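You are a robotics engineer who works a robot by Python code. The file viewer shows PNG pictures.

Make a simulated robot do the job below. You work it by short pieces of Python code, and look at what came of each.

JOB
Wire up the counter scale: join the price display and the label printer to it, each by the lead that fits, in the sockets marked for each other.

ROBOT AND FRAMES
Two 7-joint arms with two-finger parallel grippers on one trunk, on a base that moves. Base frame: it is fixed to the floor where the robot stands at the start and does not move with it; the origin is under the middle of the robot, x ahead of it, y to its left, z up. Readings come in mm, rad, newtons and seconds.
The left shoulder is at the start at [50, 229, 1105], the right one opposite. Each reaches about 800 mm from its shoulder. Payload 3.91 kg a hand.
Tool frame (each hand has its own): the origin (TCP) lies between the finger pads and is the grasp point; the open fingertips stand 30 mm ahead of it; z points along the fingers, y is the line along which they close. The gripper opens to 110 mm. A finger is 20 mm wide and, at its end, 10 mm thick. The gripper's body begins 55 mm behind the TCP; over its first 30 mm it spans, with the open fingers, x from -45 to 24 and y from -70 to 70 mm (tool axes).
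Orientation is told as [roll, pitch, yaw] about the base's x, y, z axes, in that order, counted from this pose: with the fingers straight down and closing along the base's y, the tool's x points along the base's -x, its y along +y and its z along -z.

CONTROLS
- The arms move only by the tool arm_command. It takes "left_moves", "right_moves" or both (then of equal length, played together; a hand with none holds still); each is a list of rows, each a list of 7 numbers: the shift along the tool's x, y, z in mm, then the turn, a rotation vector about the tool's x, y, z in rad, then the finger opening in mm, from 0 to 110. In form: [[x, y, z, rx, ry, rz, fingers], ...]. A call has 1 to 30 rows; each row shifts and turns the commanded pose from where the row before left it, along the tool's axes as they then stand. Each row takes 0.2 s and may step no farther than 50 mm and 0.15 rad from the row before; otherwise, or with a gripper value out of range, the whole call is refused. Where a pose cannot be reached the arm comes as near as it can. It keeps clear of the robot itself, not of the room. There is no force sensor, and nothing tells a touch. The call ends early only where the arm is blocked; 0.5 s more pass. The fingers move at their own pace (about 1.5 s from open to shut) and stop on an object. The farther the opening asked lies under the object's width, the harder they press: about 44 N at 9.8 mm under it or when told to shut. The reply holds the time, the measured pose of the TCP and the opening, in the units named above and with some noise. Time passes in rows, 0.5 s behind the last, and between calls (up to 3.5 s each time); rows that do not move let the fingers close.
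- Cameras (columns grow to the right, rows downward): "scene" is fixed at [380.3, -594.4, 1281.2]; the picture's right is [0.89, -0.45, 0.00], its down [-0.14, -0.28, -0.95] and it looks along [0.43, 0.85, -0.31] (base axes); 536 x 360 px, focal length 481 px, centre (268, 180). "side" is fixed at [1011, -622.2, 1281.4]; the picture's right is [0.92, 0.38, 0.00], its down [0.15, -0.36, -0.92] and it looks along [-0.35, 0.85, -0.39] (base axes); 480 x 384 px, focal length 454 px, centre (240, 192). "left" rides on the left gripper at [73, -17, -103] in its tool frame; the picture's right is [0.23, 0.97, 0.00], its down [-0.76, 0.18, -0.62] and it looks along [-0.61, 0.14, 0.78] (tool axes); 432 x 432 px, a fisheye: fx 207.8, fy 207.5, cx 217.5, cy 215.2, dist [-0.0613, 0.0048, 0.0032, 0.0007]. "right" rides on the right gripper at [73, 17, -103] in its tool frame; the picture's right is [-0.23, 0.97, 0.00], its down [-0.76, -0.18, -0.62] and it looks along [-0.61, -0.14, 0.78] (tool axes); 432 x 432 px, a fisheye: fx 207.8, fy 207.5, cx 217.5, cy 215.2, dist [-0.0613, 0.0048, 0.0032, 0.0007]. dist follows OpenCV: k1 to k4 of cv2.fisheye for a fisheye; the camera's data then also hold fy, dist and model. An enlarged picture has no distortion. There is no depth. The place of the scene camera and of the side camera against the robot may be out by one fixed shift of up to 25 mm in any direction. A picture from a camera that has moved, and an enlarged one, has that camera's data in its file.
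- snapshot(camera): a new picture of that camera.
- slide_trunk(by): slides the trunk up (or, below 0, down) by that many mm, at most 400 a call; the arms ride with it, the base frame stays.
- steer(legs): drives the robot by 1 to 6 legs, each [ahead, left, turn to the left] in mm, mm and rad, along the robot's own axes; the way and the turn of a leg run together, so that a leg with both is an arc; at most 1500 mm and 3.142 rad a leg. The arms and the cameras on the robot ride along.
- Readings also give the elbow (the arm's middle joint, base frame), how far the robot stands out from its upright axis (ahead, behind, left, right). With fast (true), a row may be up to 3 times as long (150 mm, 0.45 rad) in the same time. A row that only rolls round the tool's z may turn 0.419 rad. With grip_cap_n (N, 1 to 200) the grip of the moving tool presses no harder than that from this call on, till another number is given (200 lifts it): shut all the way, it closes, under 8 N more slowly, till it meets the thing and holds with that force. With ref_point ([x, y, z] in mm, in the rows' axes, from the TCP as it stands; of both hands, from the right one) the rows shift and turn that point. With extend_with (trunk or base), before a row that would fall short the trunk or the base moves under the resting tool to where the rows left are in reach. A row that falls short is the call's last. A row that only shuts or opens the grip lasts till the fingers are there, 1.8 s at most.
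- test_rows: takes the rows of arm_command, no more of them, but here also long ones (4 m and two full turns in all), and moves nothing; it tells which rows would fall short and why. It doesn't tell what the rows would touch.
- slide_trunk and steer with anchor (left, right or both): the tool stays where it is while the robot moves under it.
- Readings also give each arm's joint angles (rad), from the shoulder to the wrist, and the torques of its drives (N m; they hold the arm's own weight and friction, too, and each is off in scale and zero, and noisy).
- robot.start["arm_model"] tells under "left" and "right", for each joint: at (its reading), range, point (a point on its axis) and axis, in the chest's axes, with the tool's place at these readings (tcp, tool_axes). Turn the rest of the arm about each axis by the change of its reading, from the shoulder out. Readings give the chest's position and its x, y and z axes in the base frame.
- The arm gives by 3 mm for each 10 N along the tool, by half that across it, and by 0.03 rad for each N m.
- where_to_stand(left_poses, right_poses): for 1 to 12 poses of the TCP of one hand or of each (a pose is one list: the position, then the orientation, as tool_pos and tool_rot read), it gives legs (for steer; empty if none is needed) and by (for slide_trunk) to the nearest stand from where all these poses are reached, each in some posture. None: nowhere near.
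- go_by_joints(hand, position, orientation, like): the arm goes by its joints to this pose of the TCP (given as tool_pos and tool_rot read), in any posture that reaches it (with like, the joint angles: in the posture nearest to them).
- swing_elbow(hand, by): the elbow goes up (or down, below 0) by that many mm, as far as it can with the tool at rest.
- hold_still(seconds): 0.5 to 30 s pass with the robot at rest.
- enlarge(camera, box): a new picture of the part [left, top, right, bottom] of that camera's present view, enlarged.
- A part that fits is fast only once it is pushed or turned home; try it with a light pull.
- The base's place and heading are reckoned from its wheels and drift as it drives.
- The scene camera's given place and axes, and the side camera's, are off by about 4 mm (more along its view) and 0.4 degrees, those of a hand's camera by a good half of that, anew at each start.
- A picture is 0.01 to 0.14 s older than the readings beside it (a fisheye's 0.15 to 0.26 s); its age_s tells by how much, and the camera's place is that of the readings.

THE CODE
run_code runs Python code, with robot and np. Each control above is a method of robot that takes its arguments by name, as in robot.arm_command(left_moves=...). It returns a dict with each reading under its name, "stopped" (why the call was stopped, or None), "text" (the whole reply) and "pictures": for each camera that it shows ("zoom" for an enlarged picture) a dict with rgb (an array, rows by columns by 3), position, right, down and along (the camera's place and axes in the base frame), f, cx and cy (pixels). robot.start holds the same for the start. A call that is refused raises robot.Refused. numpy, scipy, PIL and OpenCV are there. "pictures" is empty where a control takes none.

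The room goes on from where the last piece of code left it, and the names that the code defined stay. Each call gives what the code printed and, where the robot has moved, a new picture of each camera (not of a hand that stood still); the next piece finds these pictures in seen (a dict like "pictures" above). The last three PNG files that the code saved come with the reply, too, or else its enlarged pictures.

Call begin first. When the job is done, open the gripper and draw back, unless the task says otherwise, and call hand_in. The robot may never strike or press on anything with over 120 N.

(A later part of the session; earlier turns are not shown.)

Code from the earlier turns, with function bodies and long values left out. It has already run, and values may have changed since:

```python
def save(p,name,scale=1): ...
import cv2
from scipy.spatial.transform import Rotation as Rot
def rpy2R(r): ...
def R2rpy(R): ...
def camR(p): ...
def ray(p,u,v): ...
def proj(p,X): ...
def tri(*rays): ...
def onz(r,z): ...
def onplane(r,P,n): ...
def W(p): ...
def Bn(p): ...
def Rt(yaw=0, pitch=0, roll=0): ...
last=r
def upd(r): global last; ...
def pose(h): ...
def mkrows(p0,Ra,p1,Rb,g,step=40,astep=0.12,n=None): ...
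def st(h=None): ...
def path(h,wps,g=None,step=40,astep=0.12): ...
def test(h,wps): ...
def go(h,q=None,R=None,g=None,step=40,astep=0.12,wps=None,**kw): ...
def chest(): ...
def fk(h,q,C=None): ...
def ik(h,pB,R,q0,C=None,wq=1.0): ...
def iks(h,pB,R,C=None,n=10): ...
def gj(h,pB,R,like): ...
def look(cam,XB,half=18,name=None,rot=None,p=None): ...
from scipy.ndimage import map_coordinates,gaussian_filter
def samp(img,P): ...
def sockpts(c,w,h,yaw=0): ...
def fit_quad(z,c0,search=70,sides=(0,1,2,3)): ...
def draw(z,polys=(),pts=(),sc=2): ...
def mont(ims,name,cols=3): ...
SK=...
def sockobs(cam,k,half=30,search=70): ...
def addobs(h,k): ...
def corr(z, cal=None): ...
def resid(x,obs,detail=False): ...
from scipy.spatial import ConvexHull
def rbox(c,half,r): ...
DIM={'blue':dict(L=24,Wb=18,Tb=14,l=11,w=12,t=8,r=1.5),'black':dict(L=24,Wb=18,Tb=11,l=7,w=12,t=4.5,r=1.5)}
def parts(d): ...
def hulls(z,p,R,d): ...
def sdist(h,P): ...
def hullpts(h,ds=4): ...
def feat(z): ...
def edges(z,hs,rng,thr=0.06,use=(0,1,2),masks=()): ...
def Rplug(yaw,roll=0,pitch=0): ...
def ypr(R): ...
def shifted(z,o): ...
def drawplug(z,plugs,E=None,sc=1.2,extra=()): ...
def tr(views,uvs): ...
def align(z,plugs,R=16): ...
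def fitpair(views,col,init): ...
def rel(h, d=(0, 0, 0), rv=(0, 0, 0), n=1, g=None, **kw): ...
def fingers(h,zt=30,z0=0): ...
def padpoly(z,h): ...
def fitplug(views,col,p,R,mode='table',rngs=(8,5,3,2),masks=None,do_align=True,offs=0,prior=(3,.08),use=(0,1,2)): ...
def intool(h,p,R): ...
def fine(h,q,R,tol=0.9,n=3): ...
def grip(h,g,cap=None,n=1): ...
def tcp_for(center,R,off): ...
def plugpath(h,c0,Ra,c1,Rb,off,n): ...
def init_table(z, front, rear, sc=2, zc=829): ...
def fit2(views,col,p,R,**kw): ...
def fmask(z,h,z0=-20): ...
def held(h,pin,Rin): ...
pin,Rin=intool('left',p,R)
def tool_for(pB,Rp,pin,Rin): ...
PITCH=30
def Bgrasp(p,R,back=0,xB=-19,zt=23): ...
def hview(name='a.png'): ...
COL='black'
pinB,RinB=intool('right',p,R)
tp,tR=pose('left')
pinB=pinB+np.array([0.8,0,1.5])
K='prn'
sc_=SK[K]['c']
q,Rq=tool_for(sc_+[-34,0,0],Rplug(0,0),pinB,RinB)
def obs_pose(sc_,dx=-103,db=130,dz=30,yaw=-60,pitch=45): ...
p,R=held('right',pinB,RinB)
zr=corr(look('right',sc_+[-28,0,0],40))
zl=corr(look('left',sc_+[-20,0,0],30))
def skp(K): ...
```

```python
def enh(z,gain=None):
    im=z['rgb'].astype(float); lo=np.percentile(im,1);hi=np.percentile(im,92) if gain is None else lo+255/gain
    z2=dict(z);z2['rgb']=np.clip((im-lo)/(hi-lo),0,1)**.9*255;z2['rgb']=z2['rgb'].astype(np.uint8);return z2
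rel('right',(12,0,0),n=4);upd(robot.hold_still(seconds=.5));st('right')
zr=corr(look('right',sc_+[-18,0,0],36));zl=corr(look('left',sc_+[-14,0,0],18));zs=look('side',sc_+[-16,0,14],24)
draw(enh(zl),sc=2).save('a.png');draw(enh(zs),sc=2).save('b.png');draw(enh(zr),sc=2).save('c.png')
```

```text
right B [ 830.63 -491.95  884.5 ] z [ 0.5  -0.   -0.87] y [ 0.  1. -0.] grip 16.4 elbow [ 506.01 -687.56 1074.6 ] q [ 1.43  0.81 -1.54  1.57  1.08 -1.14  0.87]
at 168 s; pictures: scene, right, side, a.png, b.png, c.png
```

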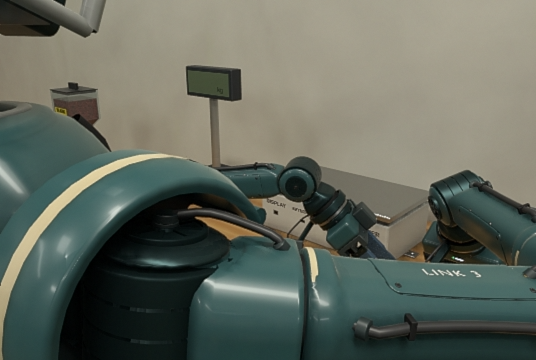

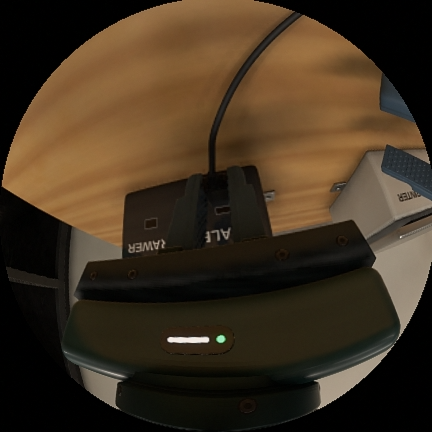

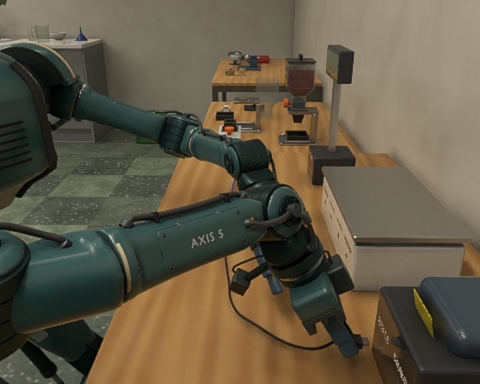

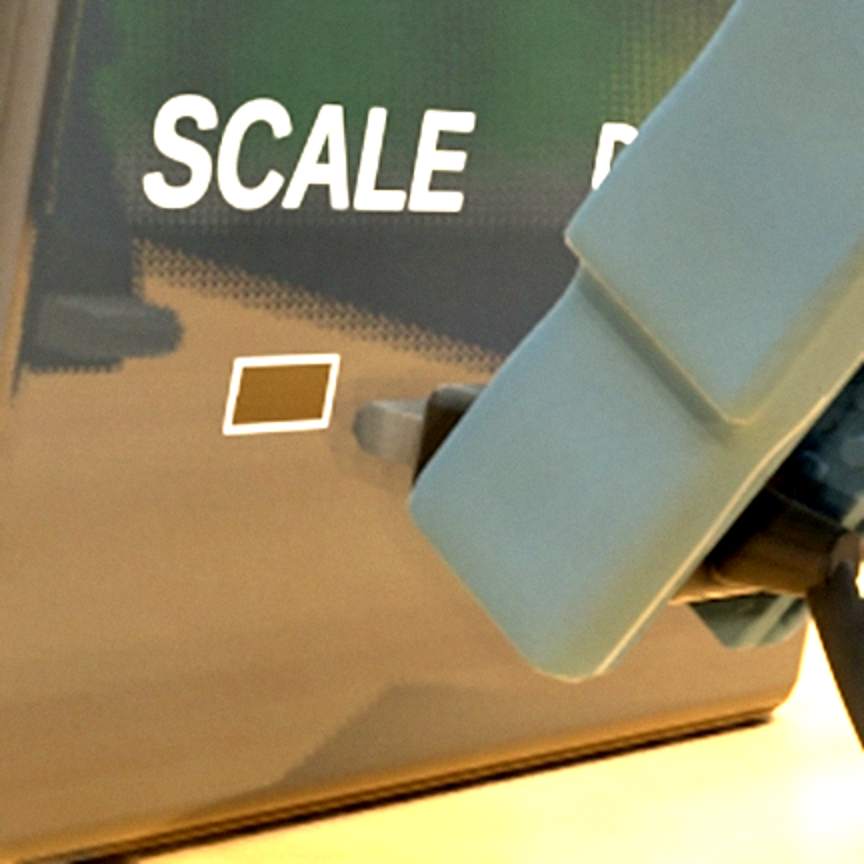

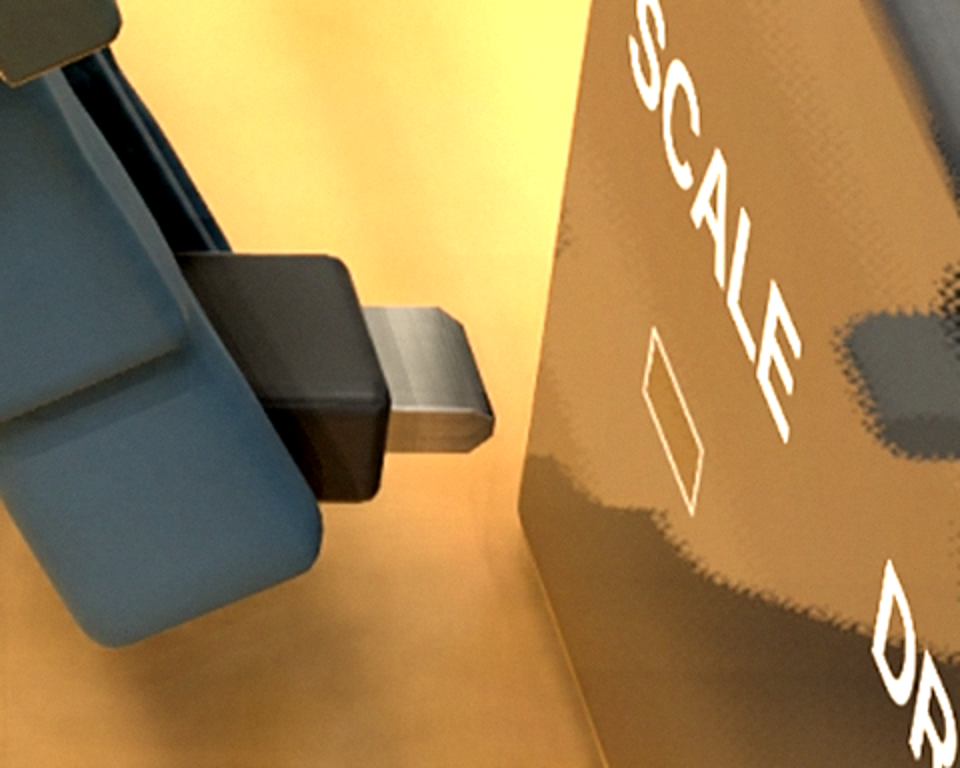

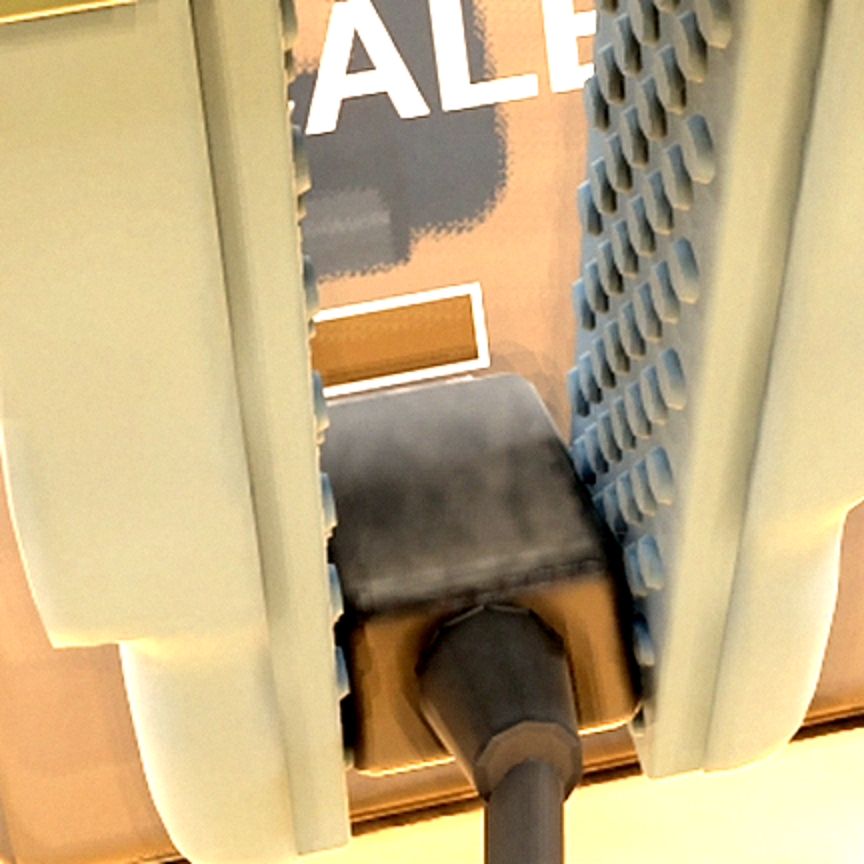

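```python
def parts(d):
    body=rbox([-d['L']/2,0,0],[d['L']/2,d['Wb']/2,d['Tb']/2],d['r'])
    ch=d.get('ch',1.8);cd=d.get('cd',1.4)
    tip=np.array([[xx,sy*(d['w']/2),sz*(d['t']/2-(cd if i==2 else 0))] for i,xx in enumerate((0,d['l']-ch,d['l'])) for sy in(-1,1) for sz in(-1,1)])
    an=np.linspace(0,2*np.pi,12,endpoint=False)
    boot=np.array([[xx,rr*np.cos(a),rr*np.sin(a)] for xx,rr in((-d['L'],d['b0']),(-d['L']-d['bl'],d['b1'])) for a in an])
    return [body,tip,boot]
def sockshift(z,K,masks=(),search=60,o0=(0,0)):
    c=proj(z,skp(K));g=gaussian_filter(np.log(z['rgb'].astype(float).mean(2)+15),0.7)
    P=[];N=[];I=[]
    for i in range(4):
        a,b=c[i],c[(i+1)%4];d=(b-a)/np.linalg.norm(b-a);nn=np.array([d[1],-d[0]])
        if nn@(a-c.mean(0))<0: nn=-nn
        for t in np.linspace(.1,.9,12): P.append(a+(b-a)*t);N.append(nn);I.append(i)
    P,N,I=map(np.array,(P,N,I));ok=np.ones(len(P),bool)
    for m in masks: ok&=sdist(m,P+o0)>2
    P,N,I=P[ok],N[ok],I[ok];o=np.array(o0,float)
    for R_,s_,e in((search,1,1.3),(1.5,.1,.8)):
        D=o+np.stack(np.meshgrid(np.arange(-R_,R_+.01,s_),np.arange(-R_,R_+.01,s_)),-1).reshape(-1,1,2)
        gr=samp(g,D+P+e*N)-samp(g,D+P-e*N)
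        sc=sum(np.sqrt(np.maximum(gr[:,I==i].mean(1),0)+.01) for i in set(I))
        o=D[sc.argmax(),0]
    return o
def fmask(z,h,z0=-45,grow=0.):
    p,R=pose(h);g=last[h+'_grip_width']+1.6;out=[]
    for s in(-1,1):
        out.append(ConvexHull(proj(z,np.array([p+R@np.array([sx*(10+grow),s*yy,zz]) for sx in(-1,1) for yy in(g/2,g/2+10+grow) for zz in(z0,30+grow)]))))
    return out
p,R=held('right',pinB,RinB)
o_s=sockshift(zs,K,search=130);o_l=sockshift(zl,K);o_r=sockshift(zr,K,masks=fmask(zr,'right'),search=25);print(o_s,o_l,o_r)
Vs=[shifted(zr,o_r),shifted(zl,o_l),shifted(zs,o_s)]
def tipinit(V,uvs): return tri(*[ray(z,u/2,v/2) for z,(u,v) in zip(V,uvs)])
X,e=tipinit(Vs[1:],[(392,424),(476,372)]);print(Bn(X)-sc_,e)
p=X-9*R[:,0]
mont([drawplug(enh(z),[(p,R,DIM[COL])],None,1.4,[(proj(z,skp(K)),'red')]) for z in Vs],'a.png')
```

```text
[  6.  -53.9] [-7.6 -5.9] [0.3 3.6]
[-15.24   3.54   1.43] [0.28 0.28]
at 168 s; pictures: none, as the robot has not moved
```

```python
def vmasks(V,p,R):
    out=[]
    for z in V:
        fm=fmask(z,'right',grow=1.5 if z.get('cam')!='right' else 0)
        tp,tR=pose('right');side=np.sign((z['position']-tp)@tR[:,1])
        m=[fm[1] if side>0 else fm[0]]
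        if z.get('cam')!='right':
            # be generous: mask a band along the view for pose errors
            m=[ConvexHull(np.concatenate([m[0].points+d for d in[(4,0),(-4,0),(0,4),(0,-4)]]))]
        out.append(m)
    return out
# let the finger masks follow the fitted plug
def fmask_plug(z,p,R):
    tR=R@RinB.T;tp=p-tR@pinB;side=np.sign((z['position']-tp)@tR[:,1]);gr=0 if z.get('cam')=='right' else 1.5
    return [ConvexHull(proj(z,np.array([tp+tR@np.array([sx*(10+gr),side*yy,zz]) for sx in(-1,1) for yy in(8.5,19+gr) for zz in(-45,30+gr)])))]
def relfit(V,p,R,name='a.png',rngs=(8,5,3,2,2),pr=.015):
    for rr in(rngs,(3,2,2)):
        p,R,off,E=fitplug(V,COL,p,R,mode='free',masks=[fmask_plug(z,p,R) for z in V],do_align=False,prior=(5,pr),rngs=rr)
    tip=Bn(p+DIM[COL]['l']*R[:,0])-SK[K]['c'];print('tip rel socket',tip,'ypr',ypr(R))
    if name: mont([drawplug(enh(z),[(p,R,DIM[COL])],e,1.4,[(proj(z,skp(K)),'cyan')]) for z,e in zip(V,E)],name)
    return p,R,tip
p,R,tip=relfit(Vs,p,R);print(intool('right',p,R)[0],pinB)
```

```text
tip rel socket [-15.16   2.78   1.56] ypr [-1.12 -0.06 -0.69]
[-15.74   0.52  29.38] [-16.27   0.    31.93]
at 168 s; pictures: none, as the robot has not moved
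```

View /workdir/runs/start0/a.png

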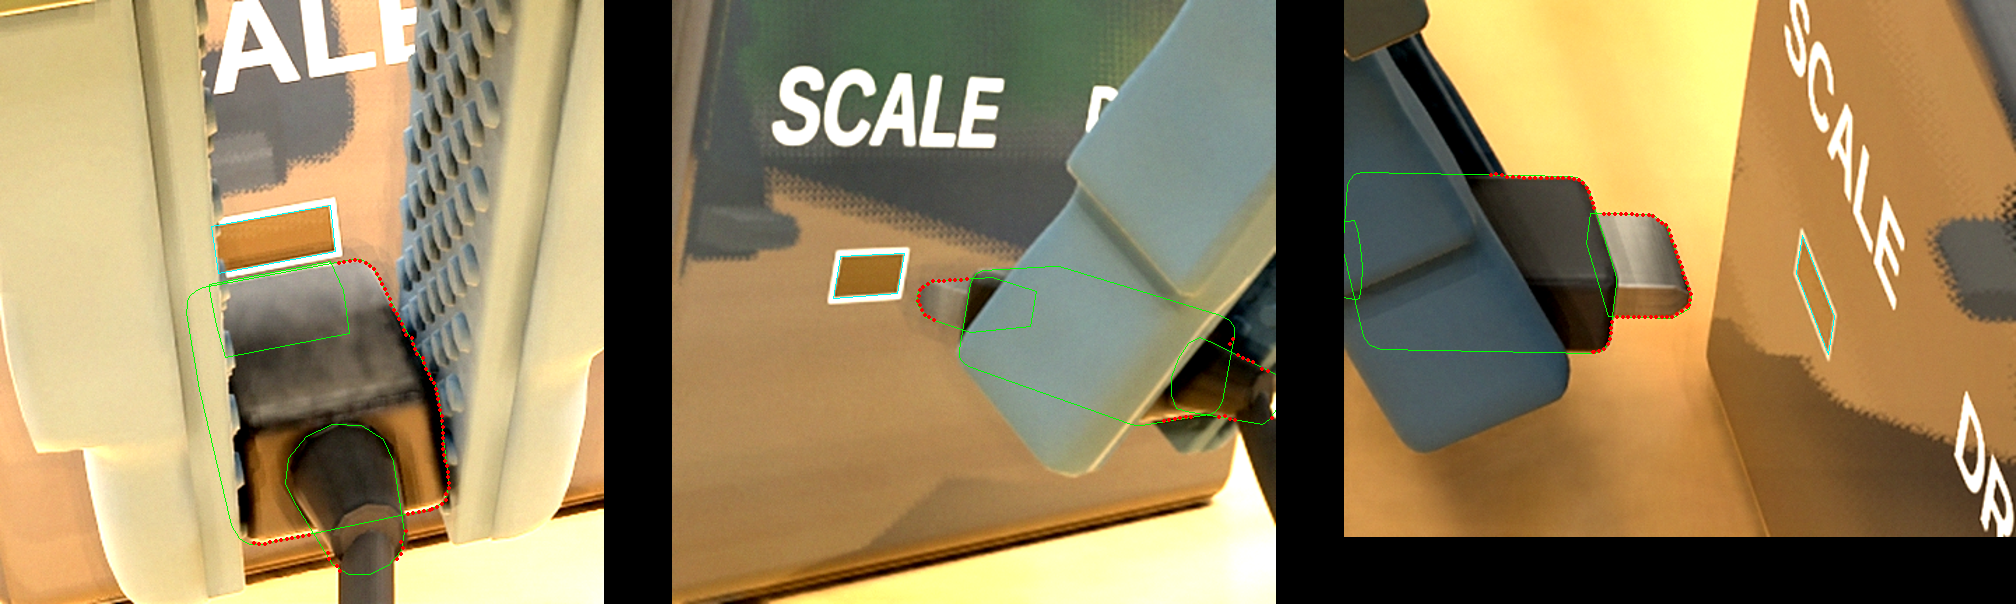

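```python
def lookbox(cam,XB,half):
    p=robot.snapshot(camera=cam)['pictures'][cam];u,v=proj(p,W(XB));hgt,wid=p['rgb'].shape[:2];hx=half*wid/hgt
    u=np.clip(u,hx,wid-hx);v=np.clip(v,half,hgt-half)
    return [int(round(u-hx)),int(round(v-half)),int(round(u+hx)),int(round(v+half))]
def shot(cam,box):
    z=dict(robot.enlarge(camera=cam,box=box)['pictures']['zoom'])
    if cam in('left','right'):
        z['rgb']=z['rgb'][::-1,::-1].copy(); z['right']=-z['right'];z['down']=-z['down']
        z['cx']=z['rgb'].shape[1]-z['cx'];z['cy']=z['rgb'].shape[0]-z['cy'];z['tool']=pose(cam);z['cam']=cam;z=corr(z)
    return z
class Watch:
    def __init__(s,cam,XB,half,search=60,o0=(0,0),roi=((-22,22),(9,24))):
        s.cam=cam;s.box=lookbox(cam,XB,half);z=shot(cam,s.box);o=sockshift(z,K,search=search,o0=o0);s.ref=shifted(z,o);s.o=o
        c=SK[K]['c'];P=proj(s.ref,np.array([W(c+[0,y,zz]) for y in roi[0] for zz in roi[1]]))
        hh,ww=z['rgb'].shape[:2]
        s.roi=[int(np.clip(v,14,m-14)) for v,m in zip([P[:,0].min(),P[:,1].min(),P[:,0].max(),P[:,1].max()],[ww,hh,ww,hh])]
    def get(s):
        z=shot(s.cam,s.box);x0,y0,x1,y1=s.roi
        f=lambda im:(lambda g:np.maximum(g-gaussian_filter(g,6),0) if K in('prn','disp') else np.maximum(gaussian_filter(g,6)-g,0))(im.astype(np.float32).mean(2)).astype(np.float32)
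        m=cv2.matchTemplate(f(z['rgb'])[y0-13:y1+13,x0-13:x1+13],f(s.ref['rgb'])[y0:y1,x0:x1],cv2.TM_CCOEFF_NORMED)
        j,i=np.unravel_index(m.argmax(),m.shape);sub=lambda a,b,c:.5*(a-c)/(a-2*b+c)
        d=np.array([i-13+(sub(*m[j,i-1:i+2]) if 0<i<26 else 0),j-13+(sub(*m[j-1:j+2,i]) if 0<j<26 else 0)])
        s.d=d;s.q=m.max();z2=shifted(s.ref,d);z2['rgb']=z['rgb'];z2.pop('feat',None);return z2
pinB,RinB=intool('right',p,R)
WL=Watch('left',sc_+[-12,0,3],18,o0=o_l,search=20,roi=((-15,22),(9,24)));WS=Watch('side',sc_+[-14,0,14],24,o0=o_s,search=20)
print(WL.o,WS.o,WL.roi,WS.roi)
def measure(name='a.png',ws=None,use_r=False,**kw):
    p,R=held('right',pinB,RinB);pred=Bn(p+DIM[COL]['l']*R[:,0])-SK[K]['c']
    V=[w.get() for w in ws or WW];print('shift',[(w.d,round(w.q,2)) for w in ws or WW],'pred',pred)
    for rr in((7,5,3,2),(3,2,2)):
        ms=[fmask_plug(z,p,R)+insmask(z,p,R) for z in V]
        p,R,off,E=fitplug(V,COL,p,R,mode='free',masks=ms,do_align=False,prior=(5,.008),rngs=rr)
    tip=Bn(p+DIM[COL]['l']*R[:,0])-SK[K]['c'];print('tip rel socket',tip,'ypr',ypr(R),'tq',last['right_joint torques'])
    if name: mont([drawplug(enh(z),[(p,R,DIM[COL])],e,1.6,[(proj(z,skp(K)),'cyan')]) for z,e in zip(V,E)],name,2)
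    return p,R,tip
def insmask(z,p,R):
    d=DIM[COL];x0=SK[K]['c'][0]-Bn(p)[0]
    if x0>d['l']: return []
    V=np.array([p+R@np.array([xx,sy*d['w']/2,sz*d['t']/2]) for xx in(x0+1,d['l']+1) for sy in(-1,1) for sz in(-1,1)])
    return [ConvexHull(proj(z,V))]
WW=[WL,WS]
rel('right',(10,-3,-1.5),(0,0,.012),n=5);upd(robot.hold_still(seconds=.5))
p,R,tip=measure()
```

```text
[-7.5 -5.8] [  6.  -53.9] [75, 79, 221, 165] [290, 14, 379, 266]
shift [(array([ 0.28, -0.08]), np.float32(0.99)), (array([0.  , 0.01]), np.float32(0.99))] pred [-5.25 -1.32  0.86]
tip rel socket [-5.07 -0.28  0.14] ypr [-0.36 -0.51 -2.7 ] tq [16.76, 1.74, 7.5, 0.41, -0.26, 0.28, -0.01]
at 169 s; pictures: scene, right, side, a.png
```

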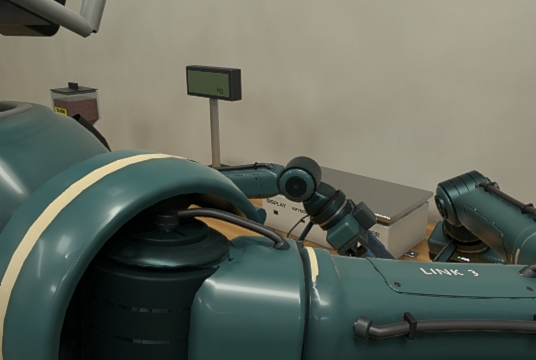

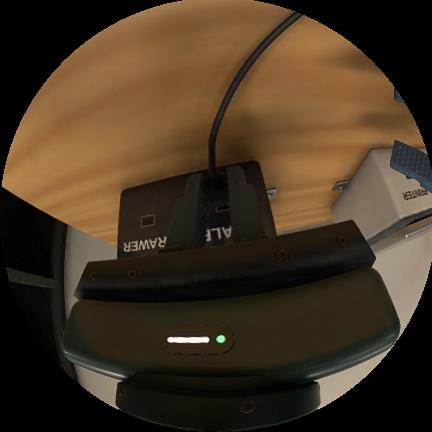

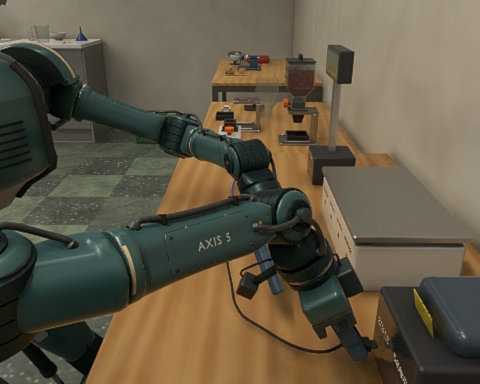

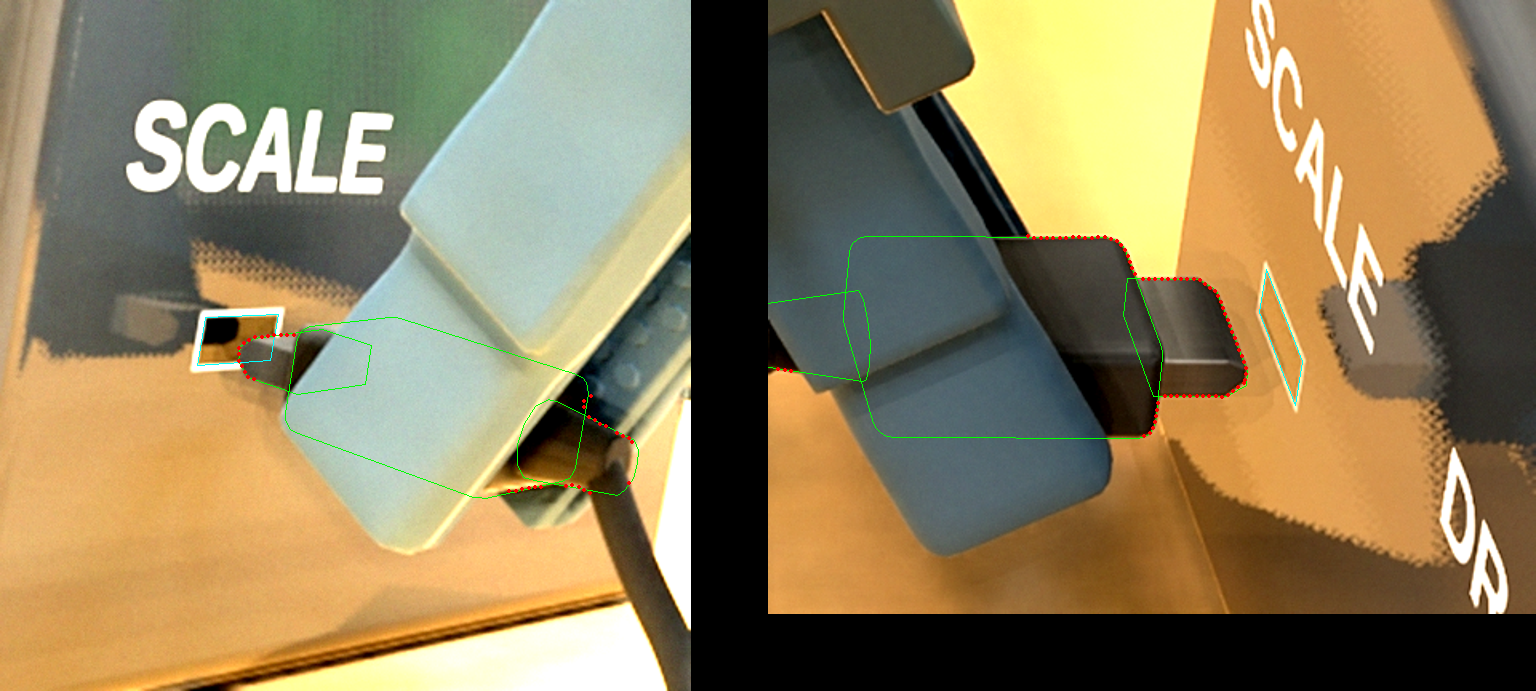

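```python
rel('right',(4,0.1,0),n=3);upd(robot.hold_still(seconds=.5))
p,R,tip=measure()
```

```text
shift [(array([ 0.24, -0.12]), np.float32(0.99)), (array([ 0.01, -0.01]), np.float32(0.97))] pred [-1.06  0.02 -0.44]
tip rel socket [-0.72  0.16 -0.13] ypr [-0.2  -0.46 -2.71] tq [16.46, 1.53, 7.15, 0.26, -0.28, 0.31, -0.05]
at 171 s; pictures: scene, right, side, a.png
```

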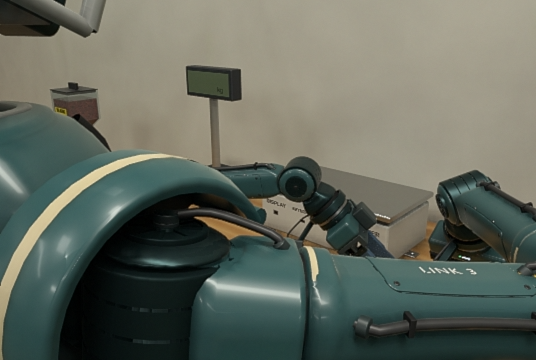

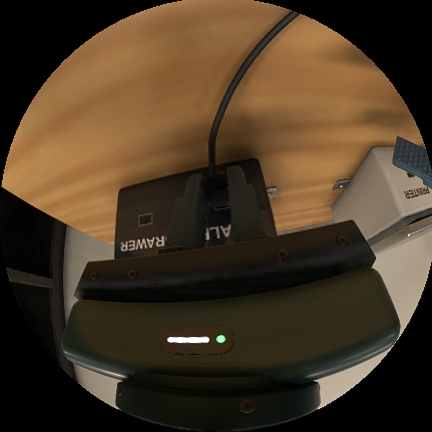

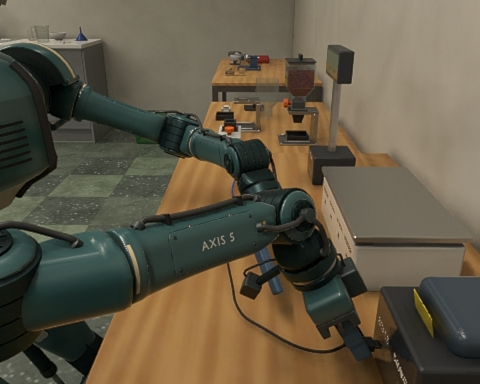

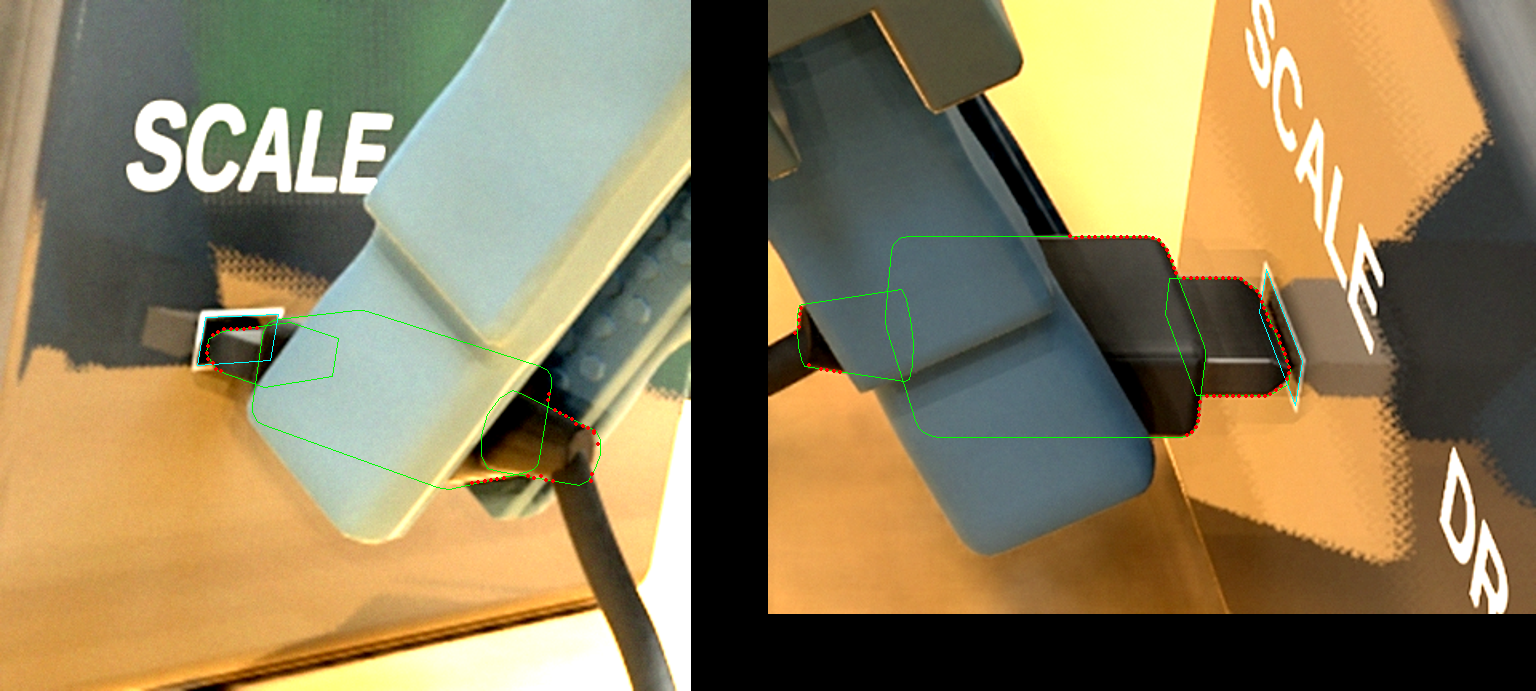

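```python
rel('right',(3,0,0),n=3);p,R,tip=measure(None)
rel('right',(3,0,0),n=3);p,R,tip=measure()
```

```text
shift [(array([-0.37,  0.28]), np.float32(0.98)), (array([ 0.01, -0.01]), np.float32(0.96))] pred [1.21 0.29 0.76]
tip rel socket [ 1.13  0.25 -0.09] ypr [ 0.09 -0.09 -2.46] tq [17.09, 0.73, 7.46, -0.24, -0.34, 0.41, -0.08]
shift [(array([-2.1 ,  0.74]), np.float32(0.96)), (array([ 0.  , -0.01]), np.float32(0.94))] pred [2.94 0.52 0.38]
tip rel socket [ 2.71  1.25 -0.71] ypr [ 1.1   0.98 -2.21] tq [18.21, 0.42, 8.4, -1.27, -0.65, 0.93, -0.06]
at 172 s; pictures: scene, right, side, a.png
```

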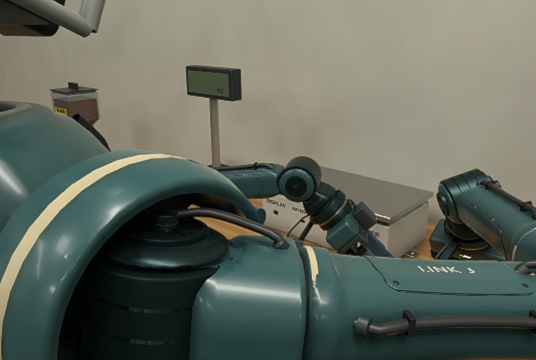

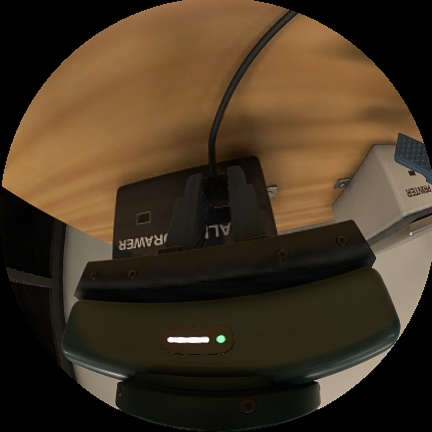

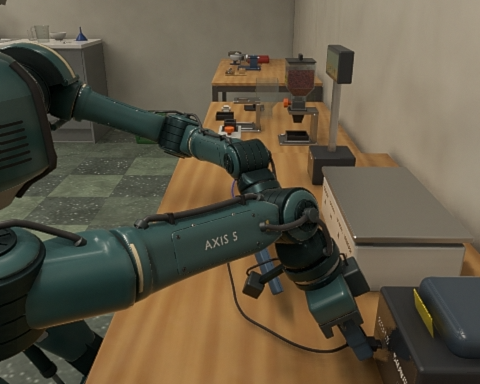

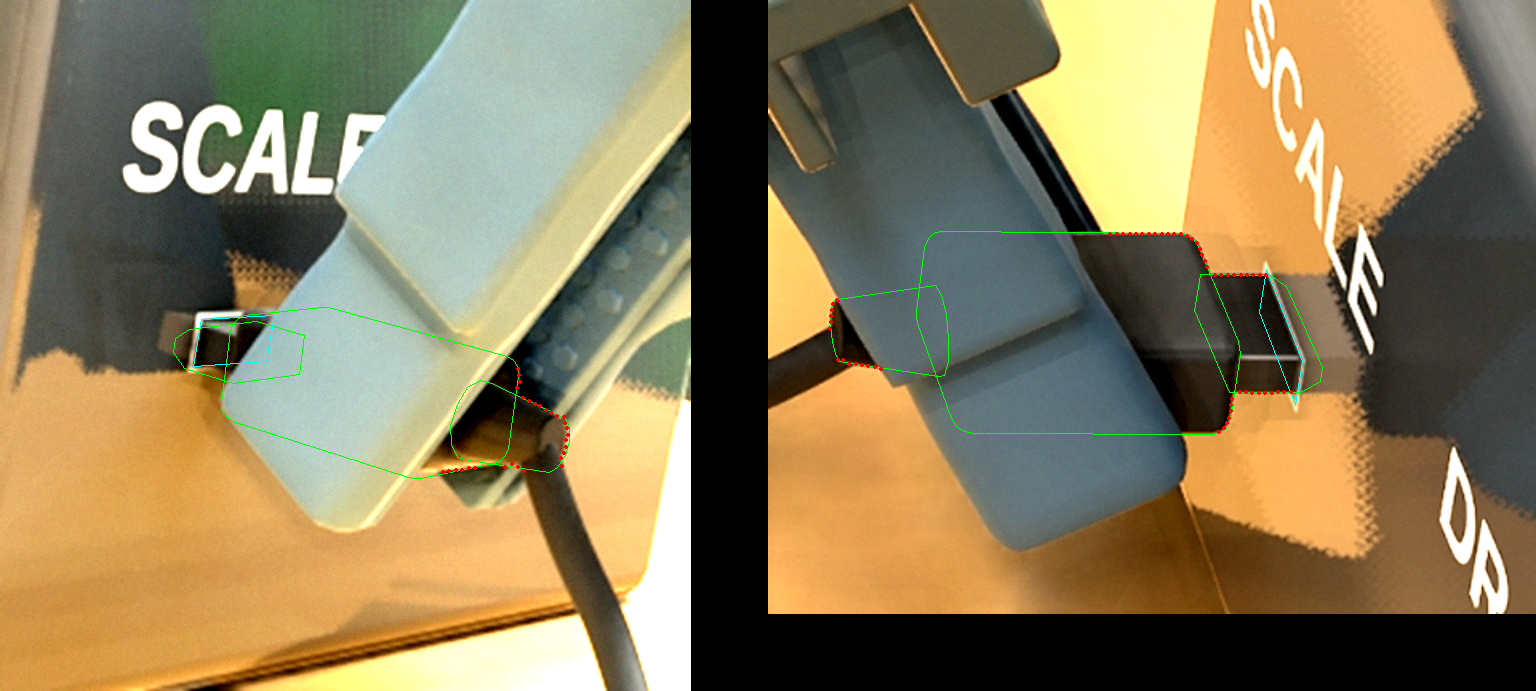

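```python
def jac(h,P):
    q=np.array(last[h+'_joint angles']);p0,R0_,_=fk(h,q);loc=R0_.T@(P-pose(h)[0]);J=np.zeros((6,7))
    for i in range(7):
        dq=q.copy();dq[i]+=1e-4;p1,R1,_=fk(h,dq)
        J[:3,i]=Bn((p1+R1@loc)-(p0+R0_@loc))/1e-4/1000;J[3:,i]=Bn(Rot.from_matrix(R1@R0_.T).as_rotvec())/1e-4
    return J
TQ0=np.array([16.6,1.6,7.3,0.33,-0.27,0.3,-0.03])
def force():
    p,R=held('right',pinB,RinB);J=jac('right',p+5*R[:,0]);w=np.array([1,1,1,2,5,5,5.])
    return np.linalg.lstsq(J[:3].T*w[:,None],(np.array(last['right_joint torques'])-TQ0)*w,rcond=None)[0]
print(force())
for i in range(2):
    rel('right',(2.5,0,0),n=3);p,R,tip=measure('a.png' if i else None);print('F',force(),last['right_tool_rot'])
```

```text
[ 5.6   0.22 -0.7 ]
shift [(array([-3.25,  1.93]), np.float32(0.93)), (array([-0.  ,  0.01]), np.float32(0.93))] pred [4.22 0.52 0.13]
tip rel socket [ 4.21  0.67 -0.45] ypr [ 0.77  0.82 -2.55] tq [18.7, -0.41, 8.81, -1.26, -0.69, 1.26, -0.11]
F [ 7.08  1.14 -0.66] [0.0, -0.514, 0.396]
shift [(array([-3.92,  2.97]), np.float32(0.9)), (array([-0.  ,  0.02]), np.float32(0.93))] pred [ 8.05 -0.69  0.83]
tip rel socket [ 7.88 -1.64  1.37] ypr [-0.38 -0.36  0.12] tq [18.59, 0.1, 8.66, -1.43, -0.92, 1.38, -0.07]
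F [ 8.52  0.79 -1.07] [0.0, -0.514, 0.396]
at 174 s; pictures: scene, right, side, a.png
```

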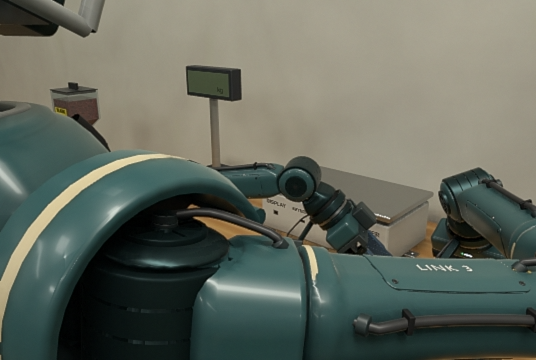

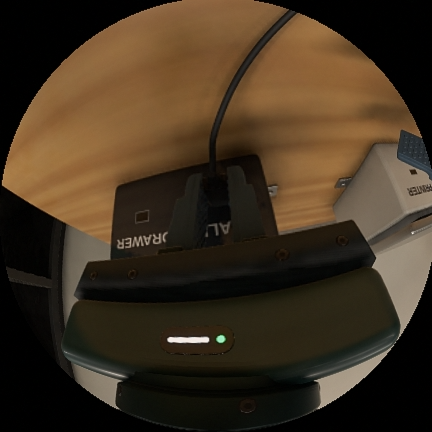

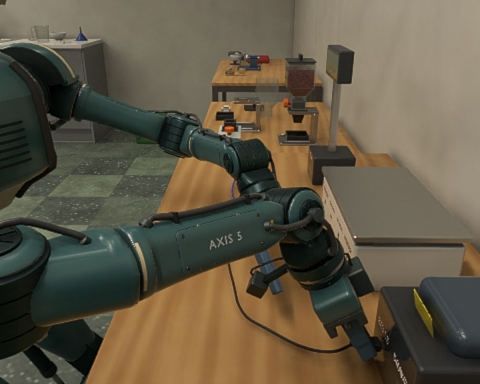

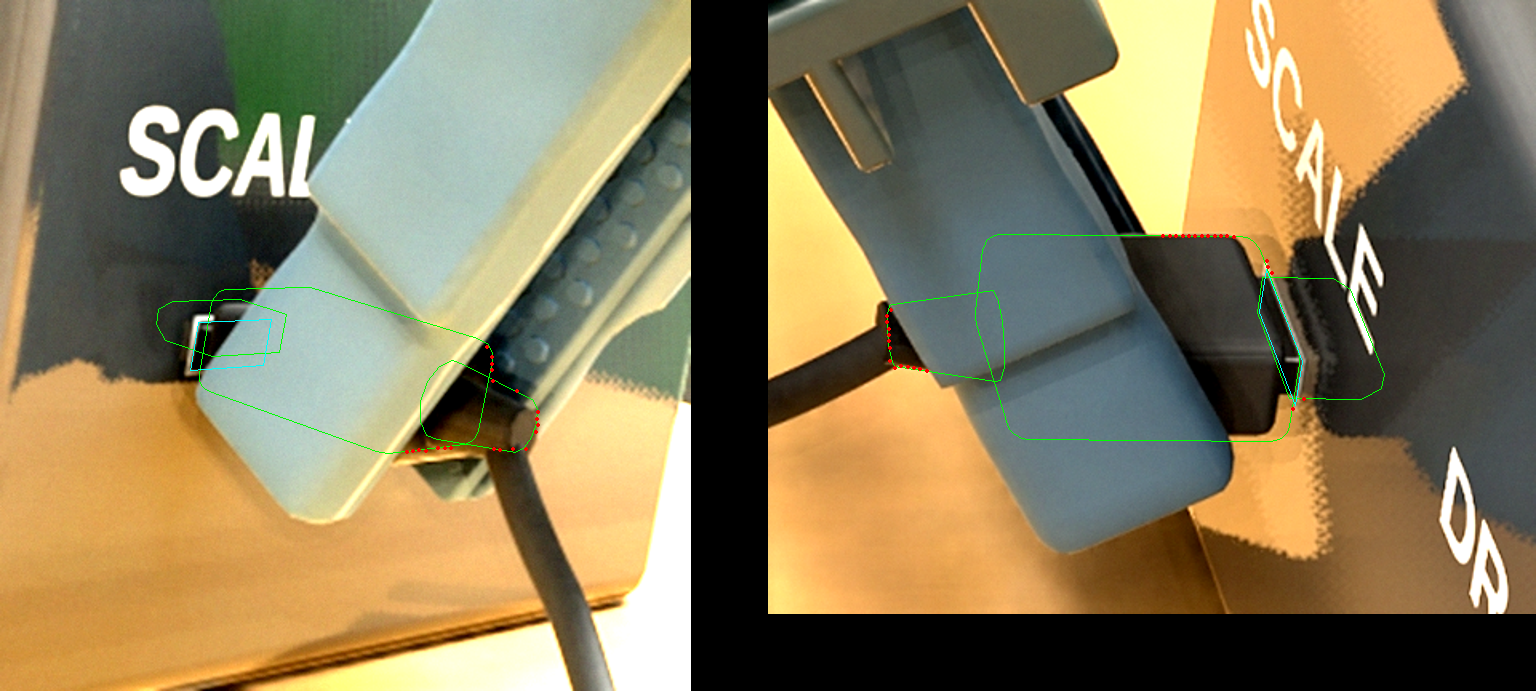

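```python
def raw(name='a.png',ws=None,sc=1.6):
    mont([draw(enh(w.get()),sc=sc) for w in ws or WW],name,2)
def tipnow():
    p,R=held('right',pinB,RinB);return Bn(p+DIM[COL]['l']*R[:,0])-SK[K]['c']
ims=[]
for i in range(4):
    rel('right',(2,0,0),n=2);F=force();print(tipnow(),'F',F,last['right_tool_rot']);ims.append(draw(enh(WS.get()),sc=1.4))
    if F[0]>17: break
mont(ims,'a.png',2)
```

```text
[9.51 0.55 0.93] F [ 7.92  0.51 -0.41] [0.0, -0.514, 0.396]
[9.67 0.55 0.81] F [11.16  0.28 -0.43] [0.001, -0.508, 0.392]
[9.73 0.51 0.84] F [14.72  0.38 -0.93] [0.001, -0.506, 0.392]
[9.82 0.59 0.89] F [21.46  0.33 -1.54] [-0.001, -0.502, 0.392]
at 177 s; pictures: scene, side, a.png
```

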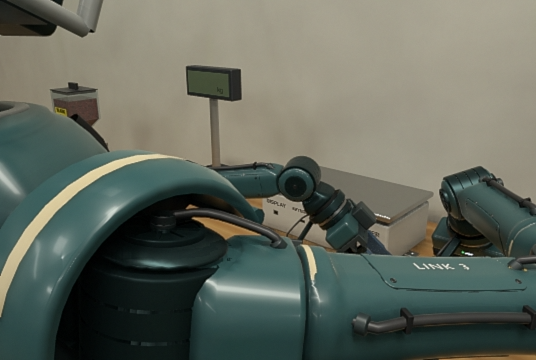

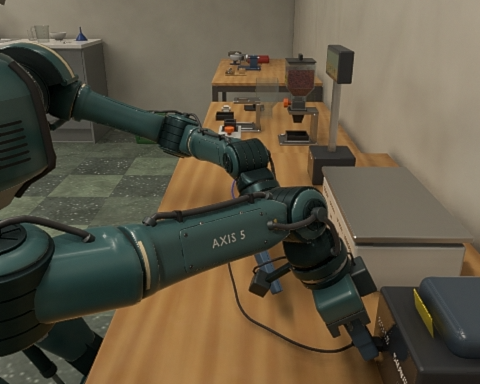

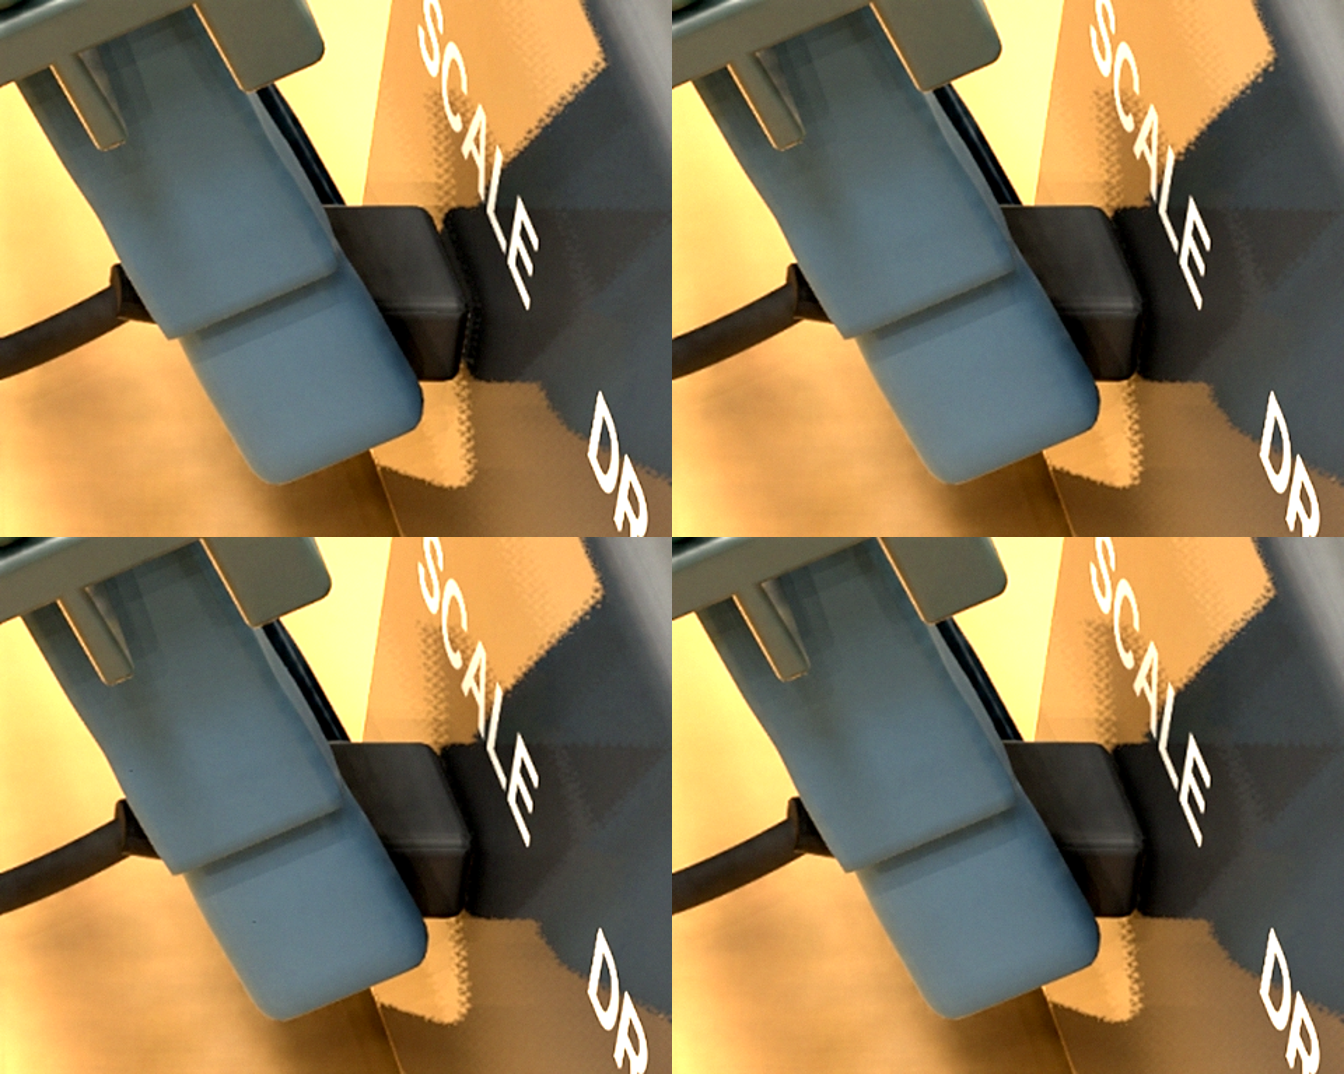

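```python
def pulltest(first=-6,target=-2.5):
    tot=first;rel('right',(first,0,0),n=3);print(tipnow(),force())
    for i in range(7):
        if force()[0]<target: break
        rel('right',(-1,0,0));tot-=1;print(tot,tipnow(),force())
    return tot
ims=[draw(enh(WS.get()),sc=1.4)]
tot=pulltest();upd(robot.hold_still(seconds=.5));print(force())
ims.append(draw(enh(WS.get()),sc=1.4));mont(ims,'a.png',2)
```

```text
[9.76 0.44 0.9 ] [7.06 0.46 0.27]
-7 [9.78 0.51 0.84] [4.22 0.72 1.19]
-8 [9.82 0.48 0.91] [3.37 0.32 0.92]
-9 [9.72 0.54 0.88] [1.09 0.5  0.47]
-10 [9.7  0.5  0.93] [-2.51  0.11  0.58]
[-3.72  0.24  1.52]
at 179 s; pictures: scene, side, a.png
```

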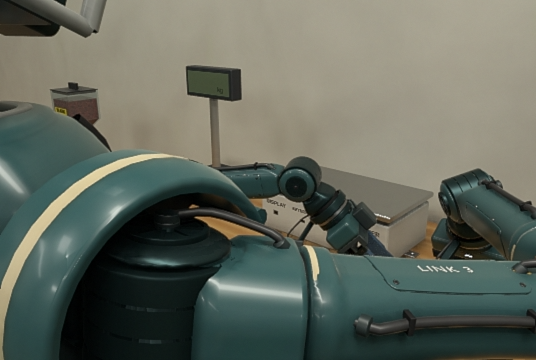

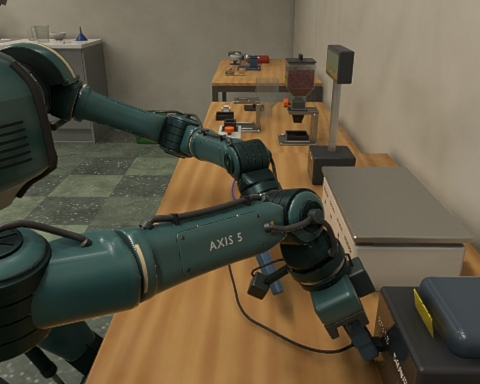

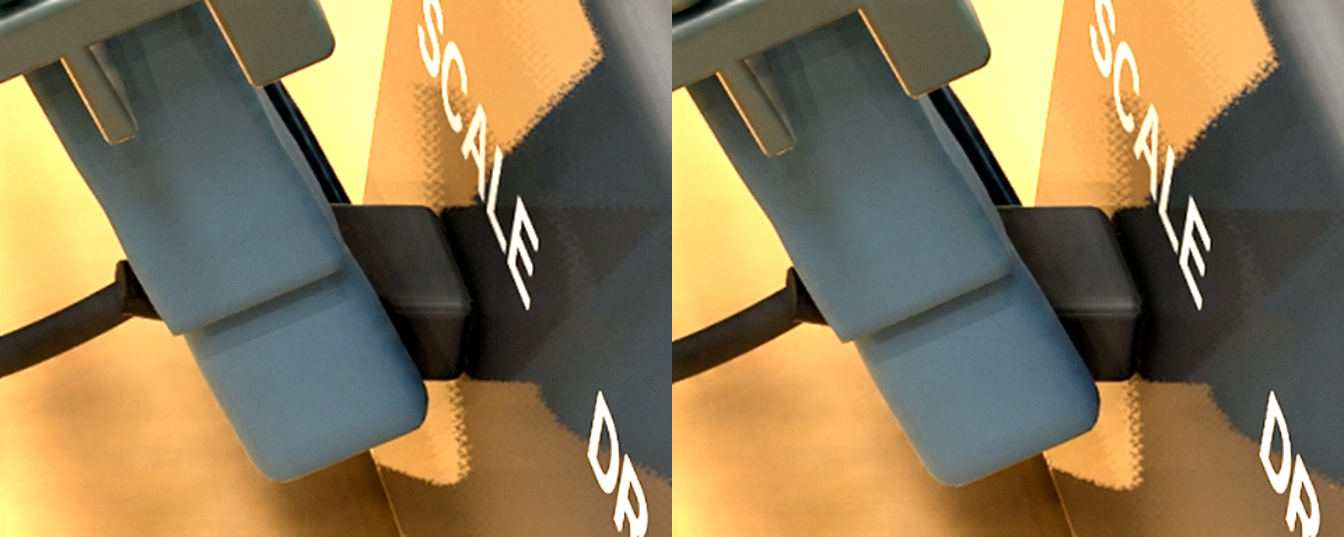

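```python
rel('right',(7,0,0),n=4);print(force());rel('right',(-5,0,0),n=3);print(force())
grip('right',34,None,2);print(last['right_grip_width'])
tp,tR=pose('right');go('right',Bn(tp-45*tR[:,2]),tR,step=10)
ims=[draw(enh(w.get()),sc=1.5) for w in WW];mont(ims,'a.png',2)
go('right',[720,-520,990],Rt(0,25))
go('left',wps=[([740,-300,960],Rt(-50,35)),([700,-160,990],Rt(0,10))],g=40);st()
```

```text
[11.5   0.58 -1.47]
[1.17 1.24 0.14]
33.9
left B [ 699.05 -158.07  988.7 ] z [ 0.17 -0.01 -0.98] y [ 0.01  1.   -0.  ] grip 40.2 elbow [ 561.49  109.78 1095.6 ] q [ 1.54  0.49 -1.29  1.76  1.43 -1.77  1.22]
right B [ 722.88 -521.6   989.  ] z [ 0.43  0.   -0.91] y [0. 1. 0.] grip 33.9 elbow [ 441.14 -739.79 1114.1 ] q [ 1.65  1.1  -1.47  1.98  1.34 -1.43  0.89]
at 187 s; pictures: scene, right, left, side, a.png
```

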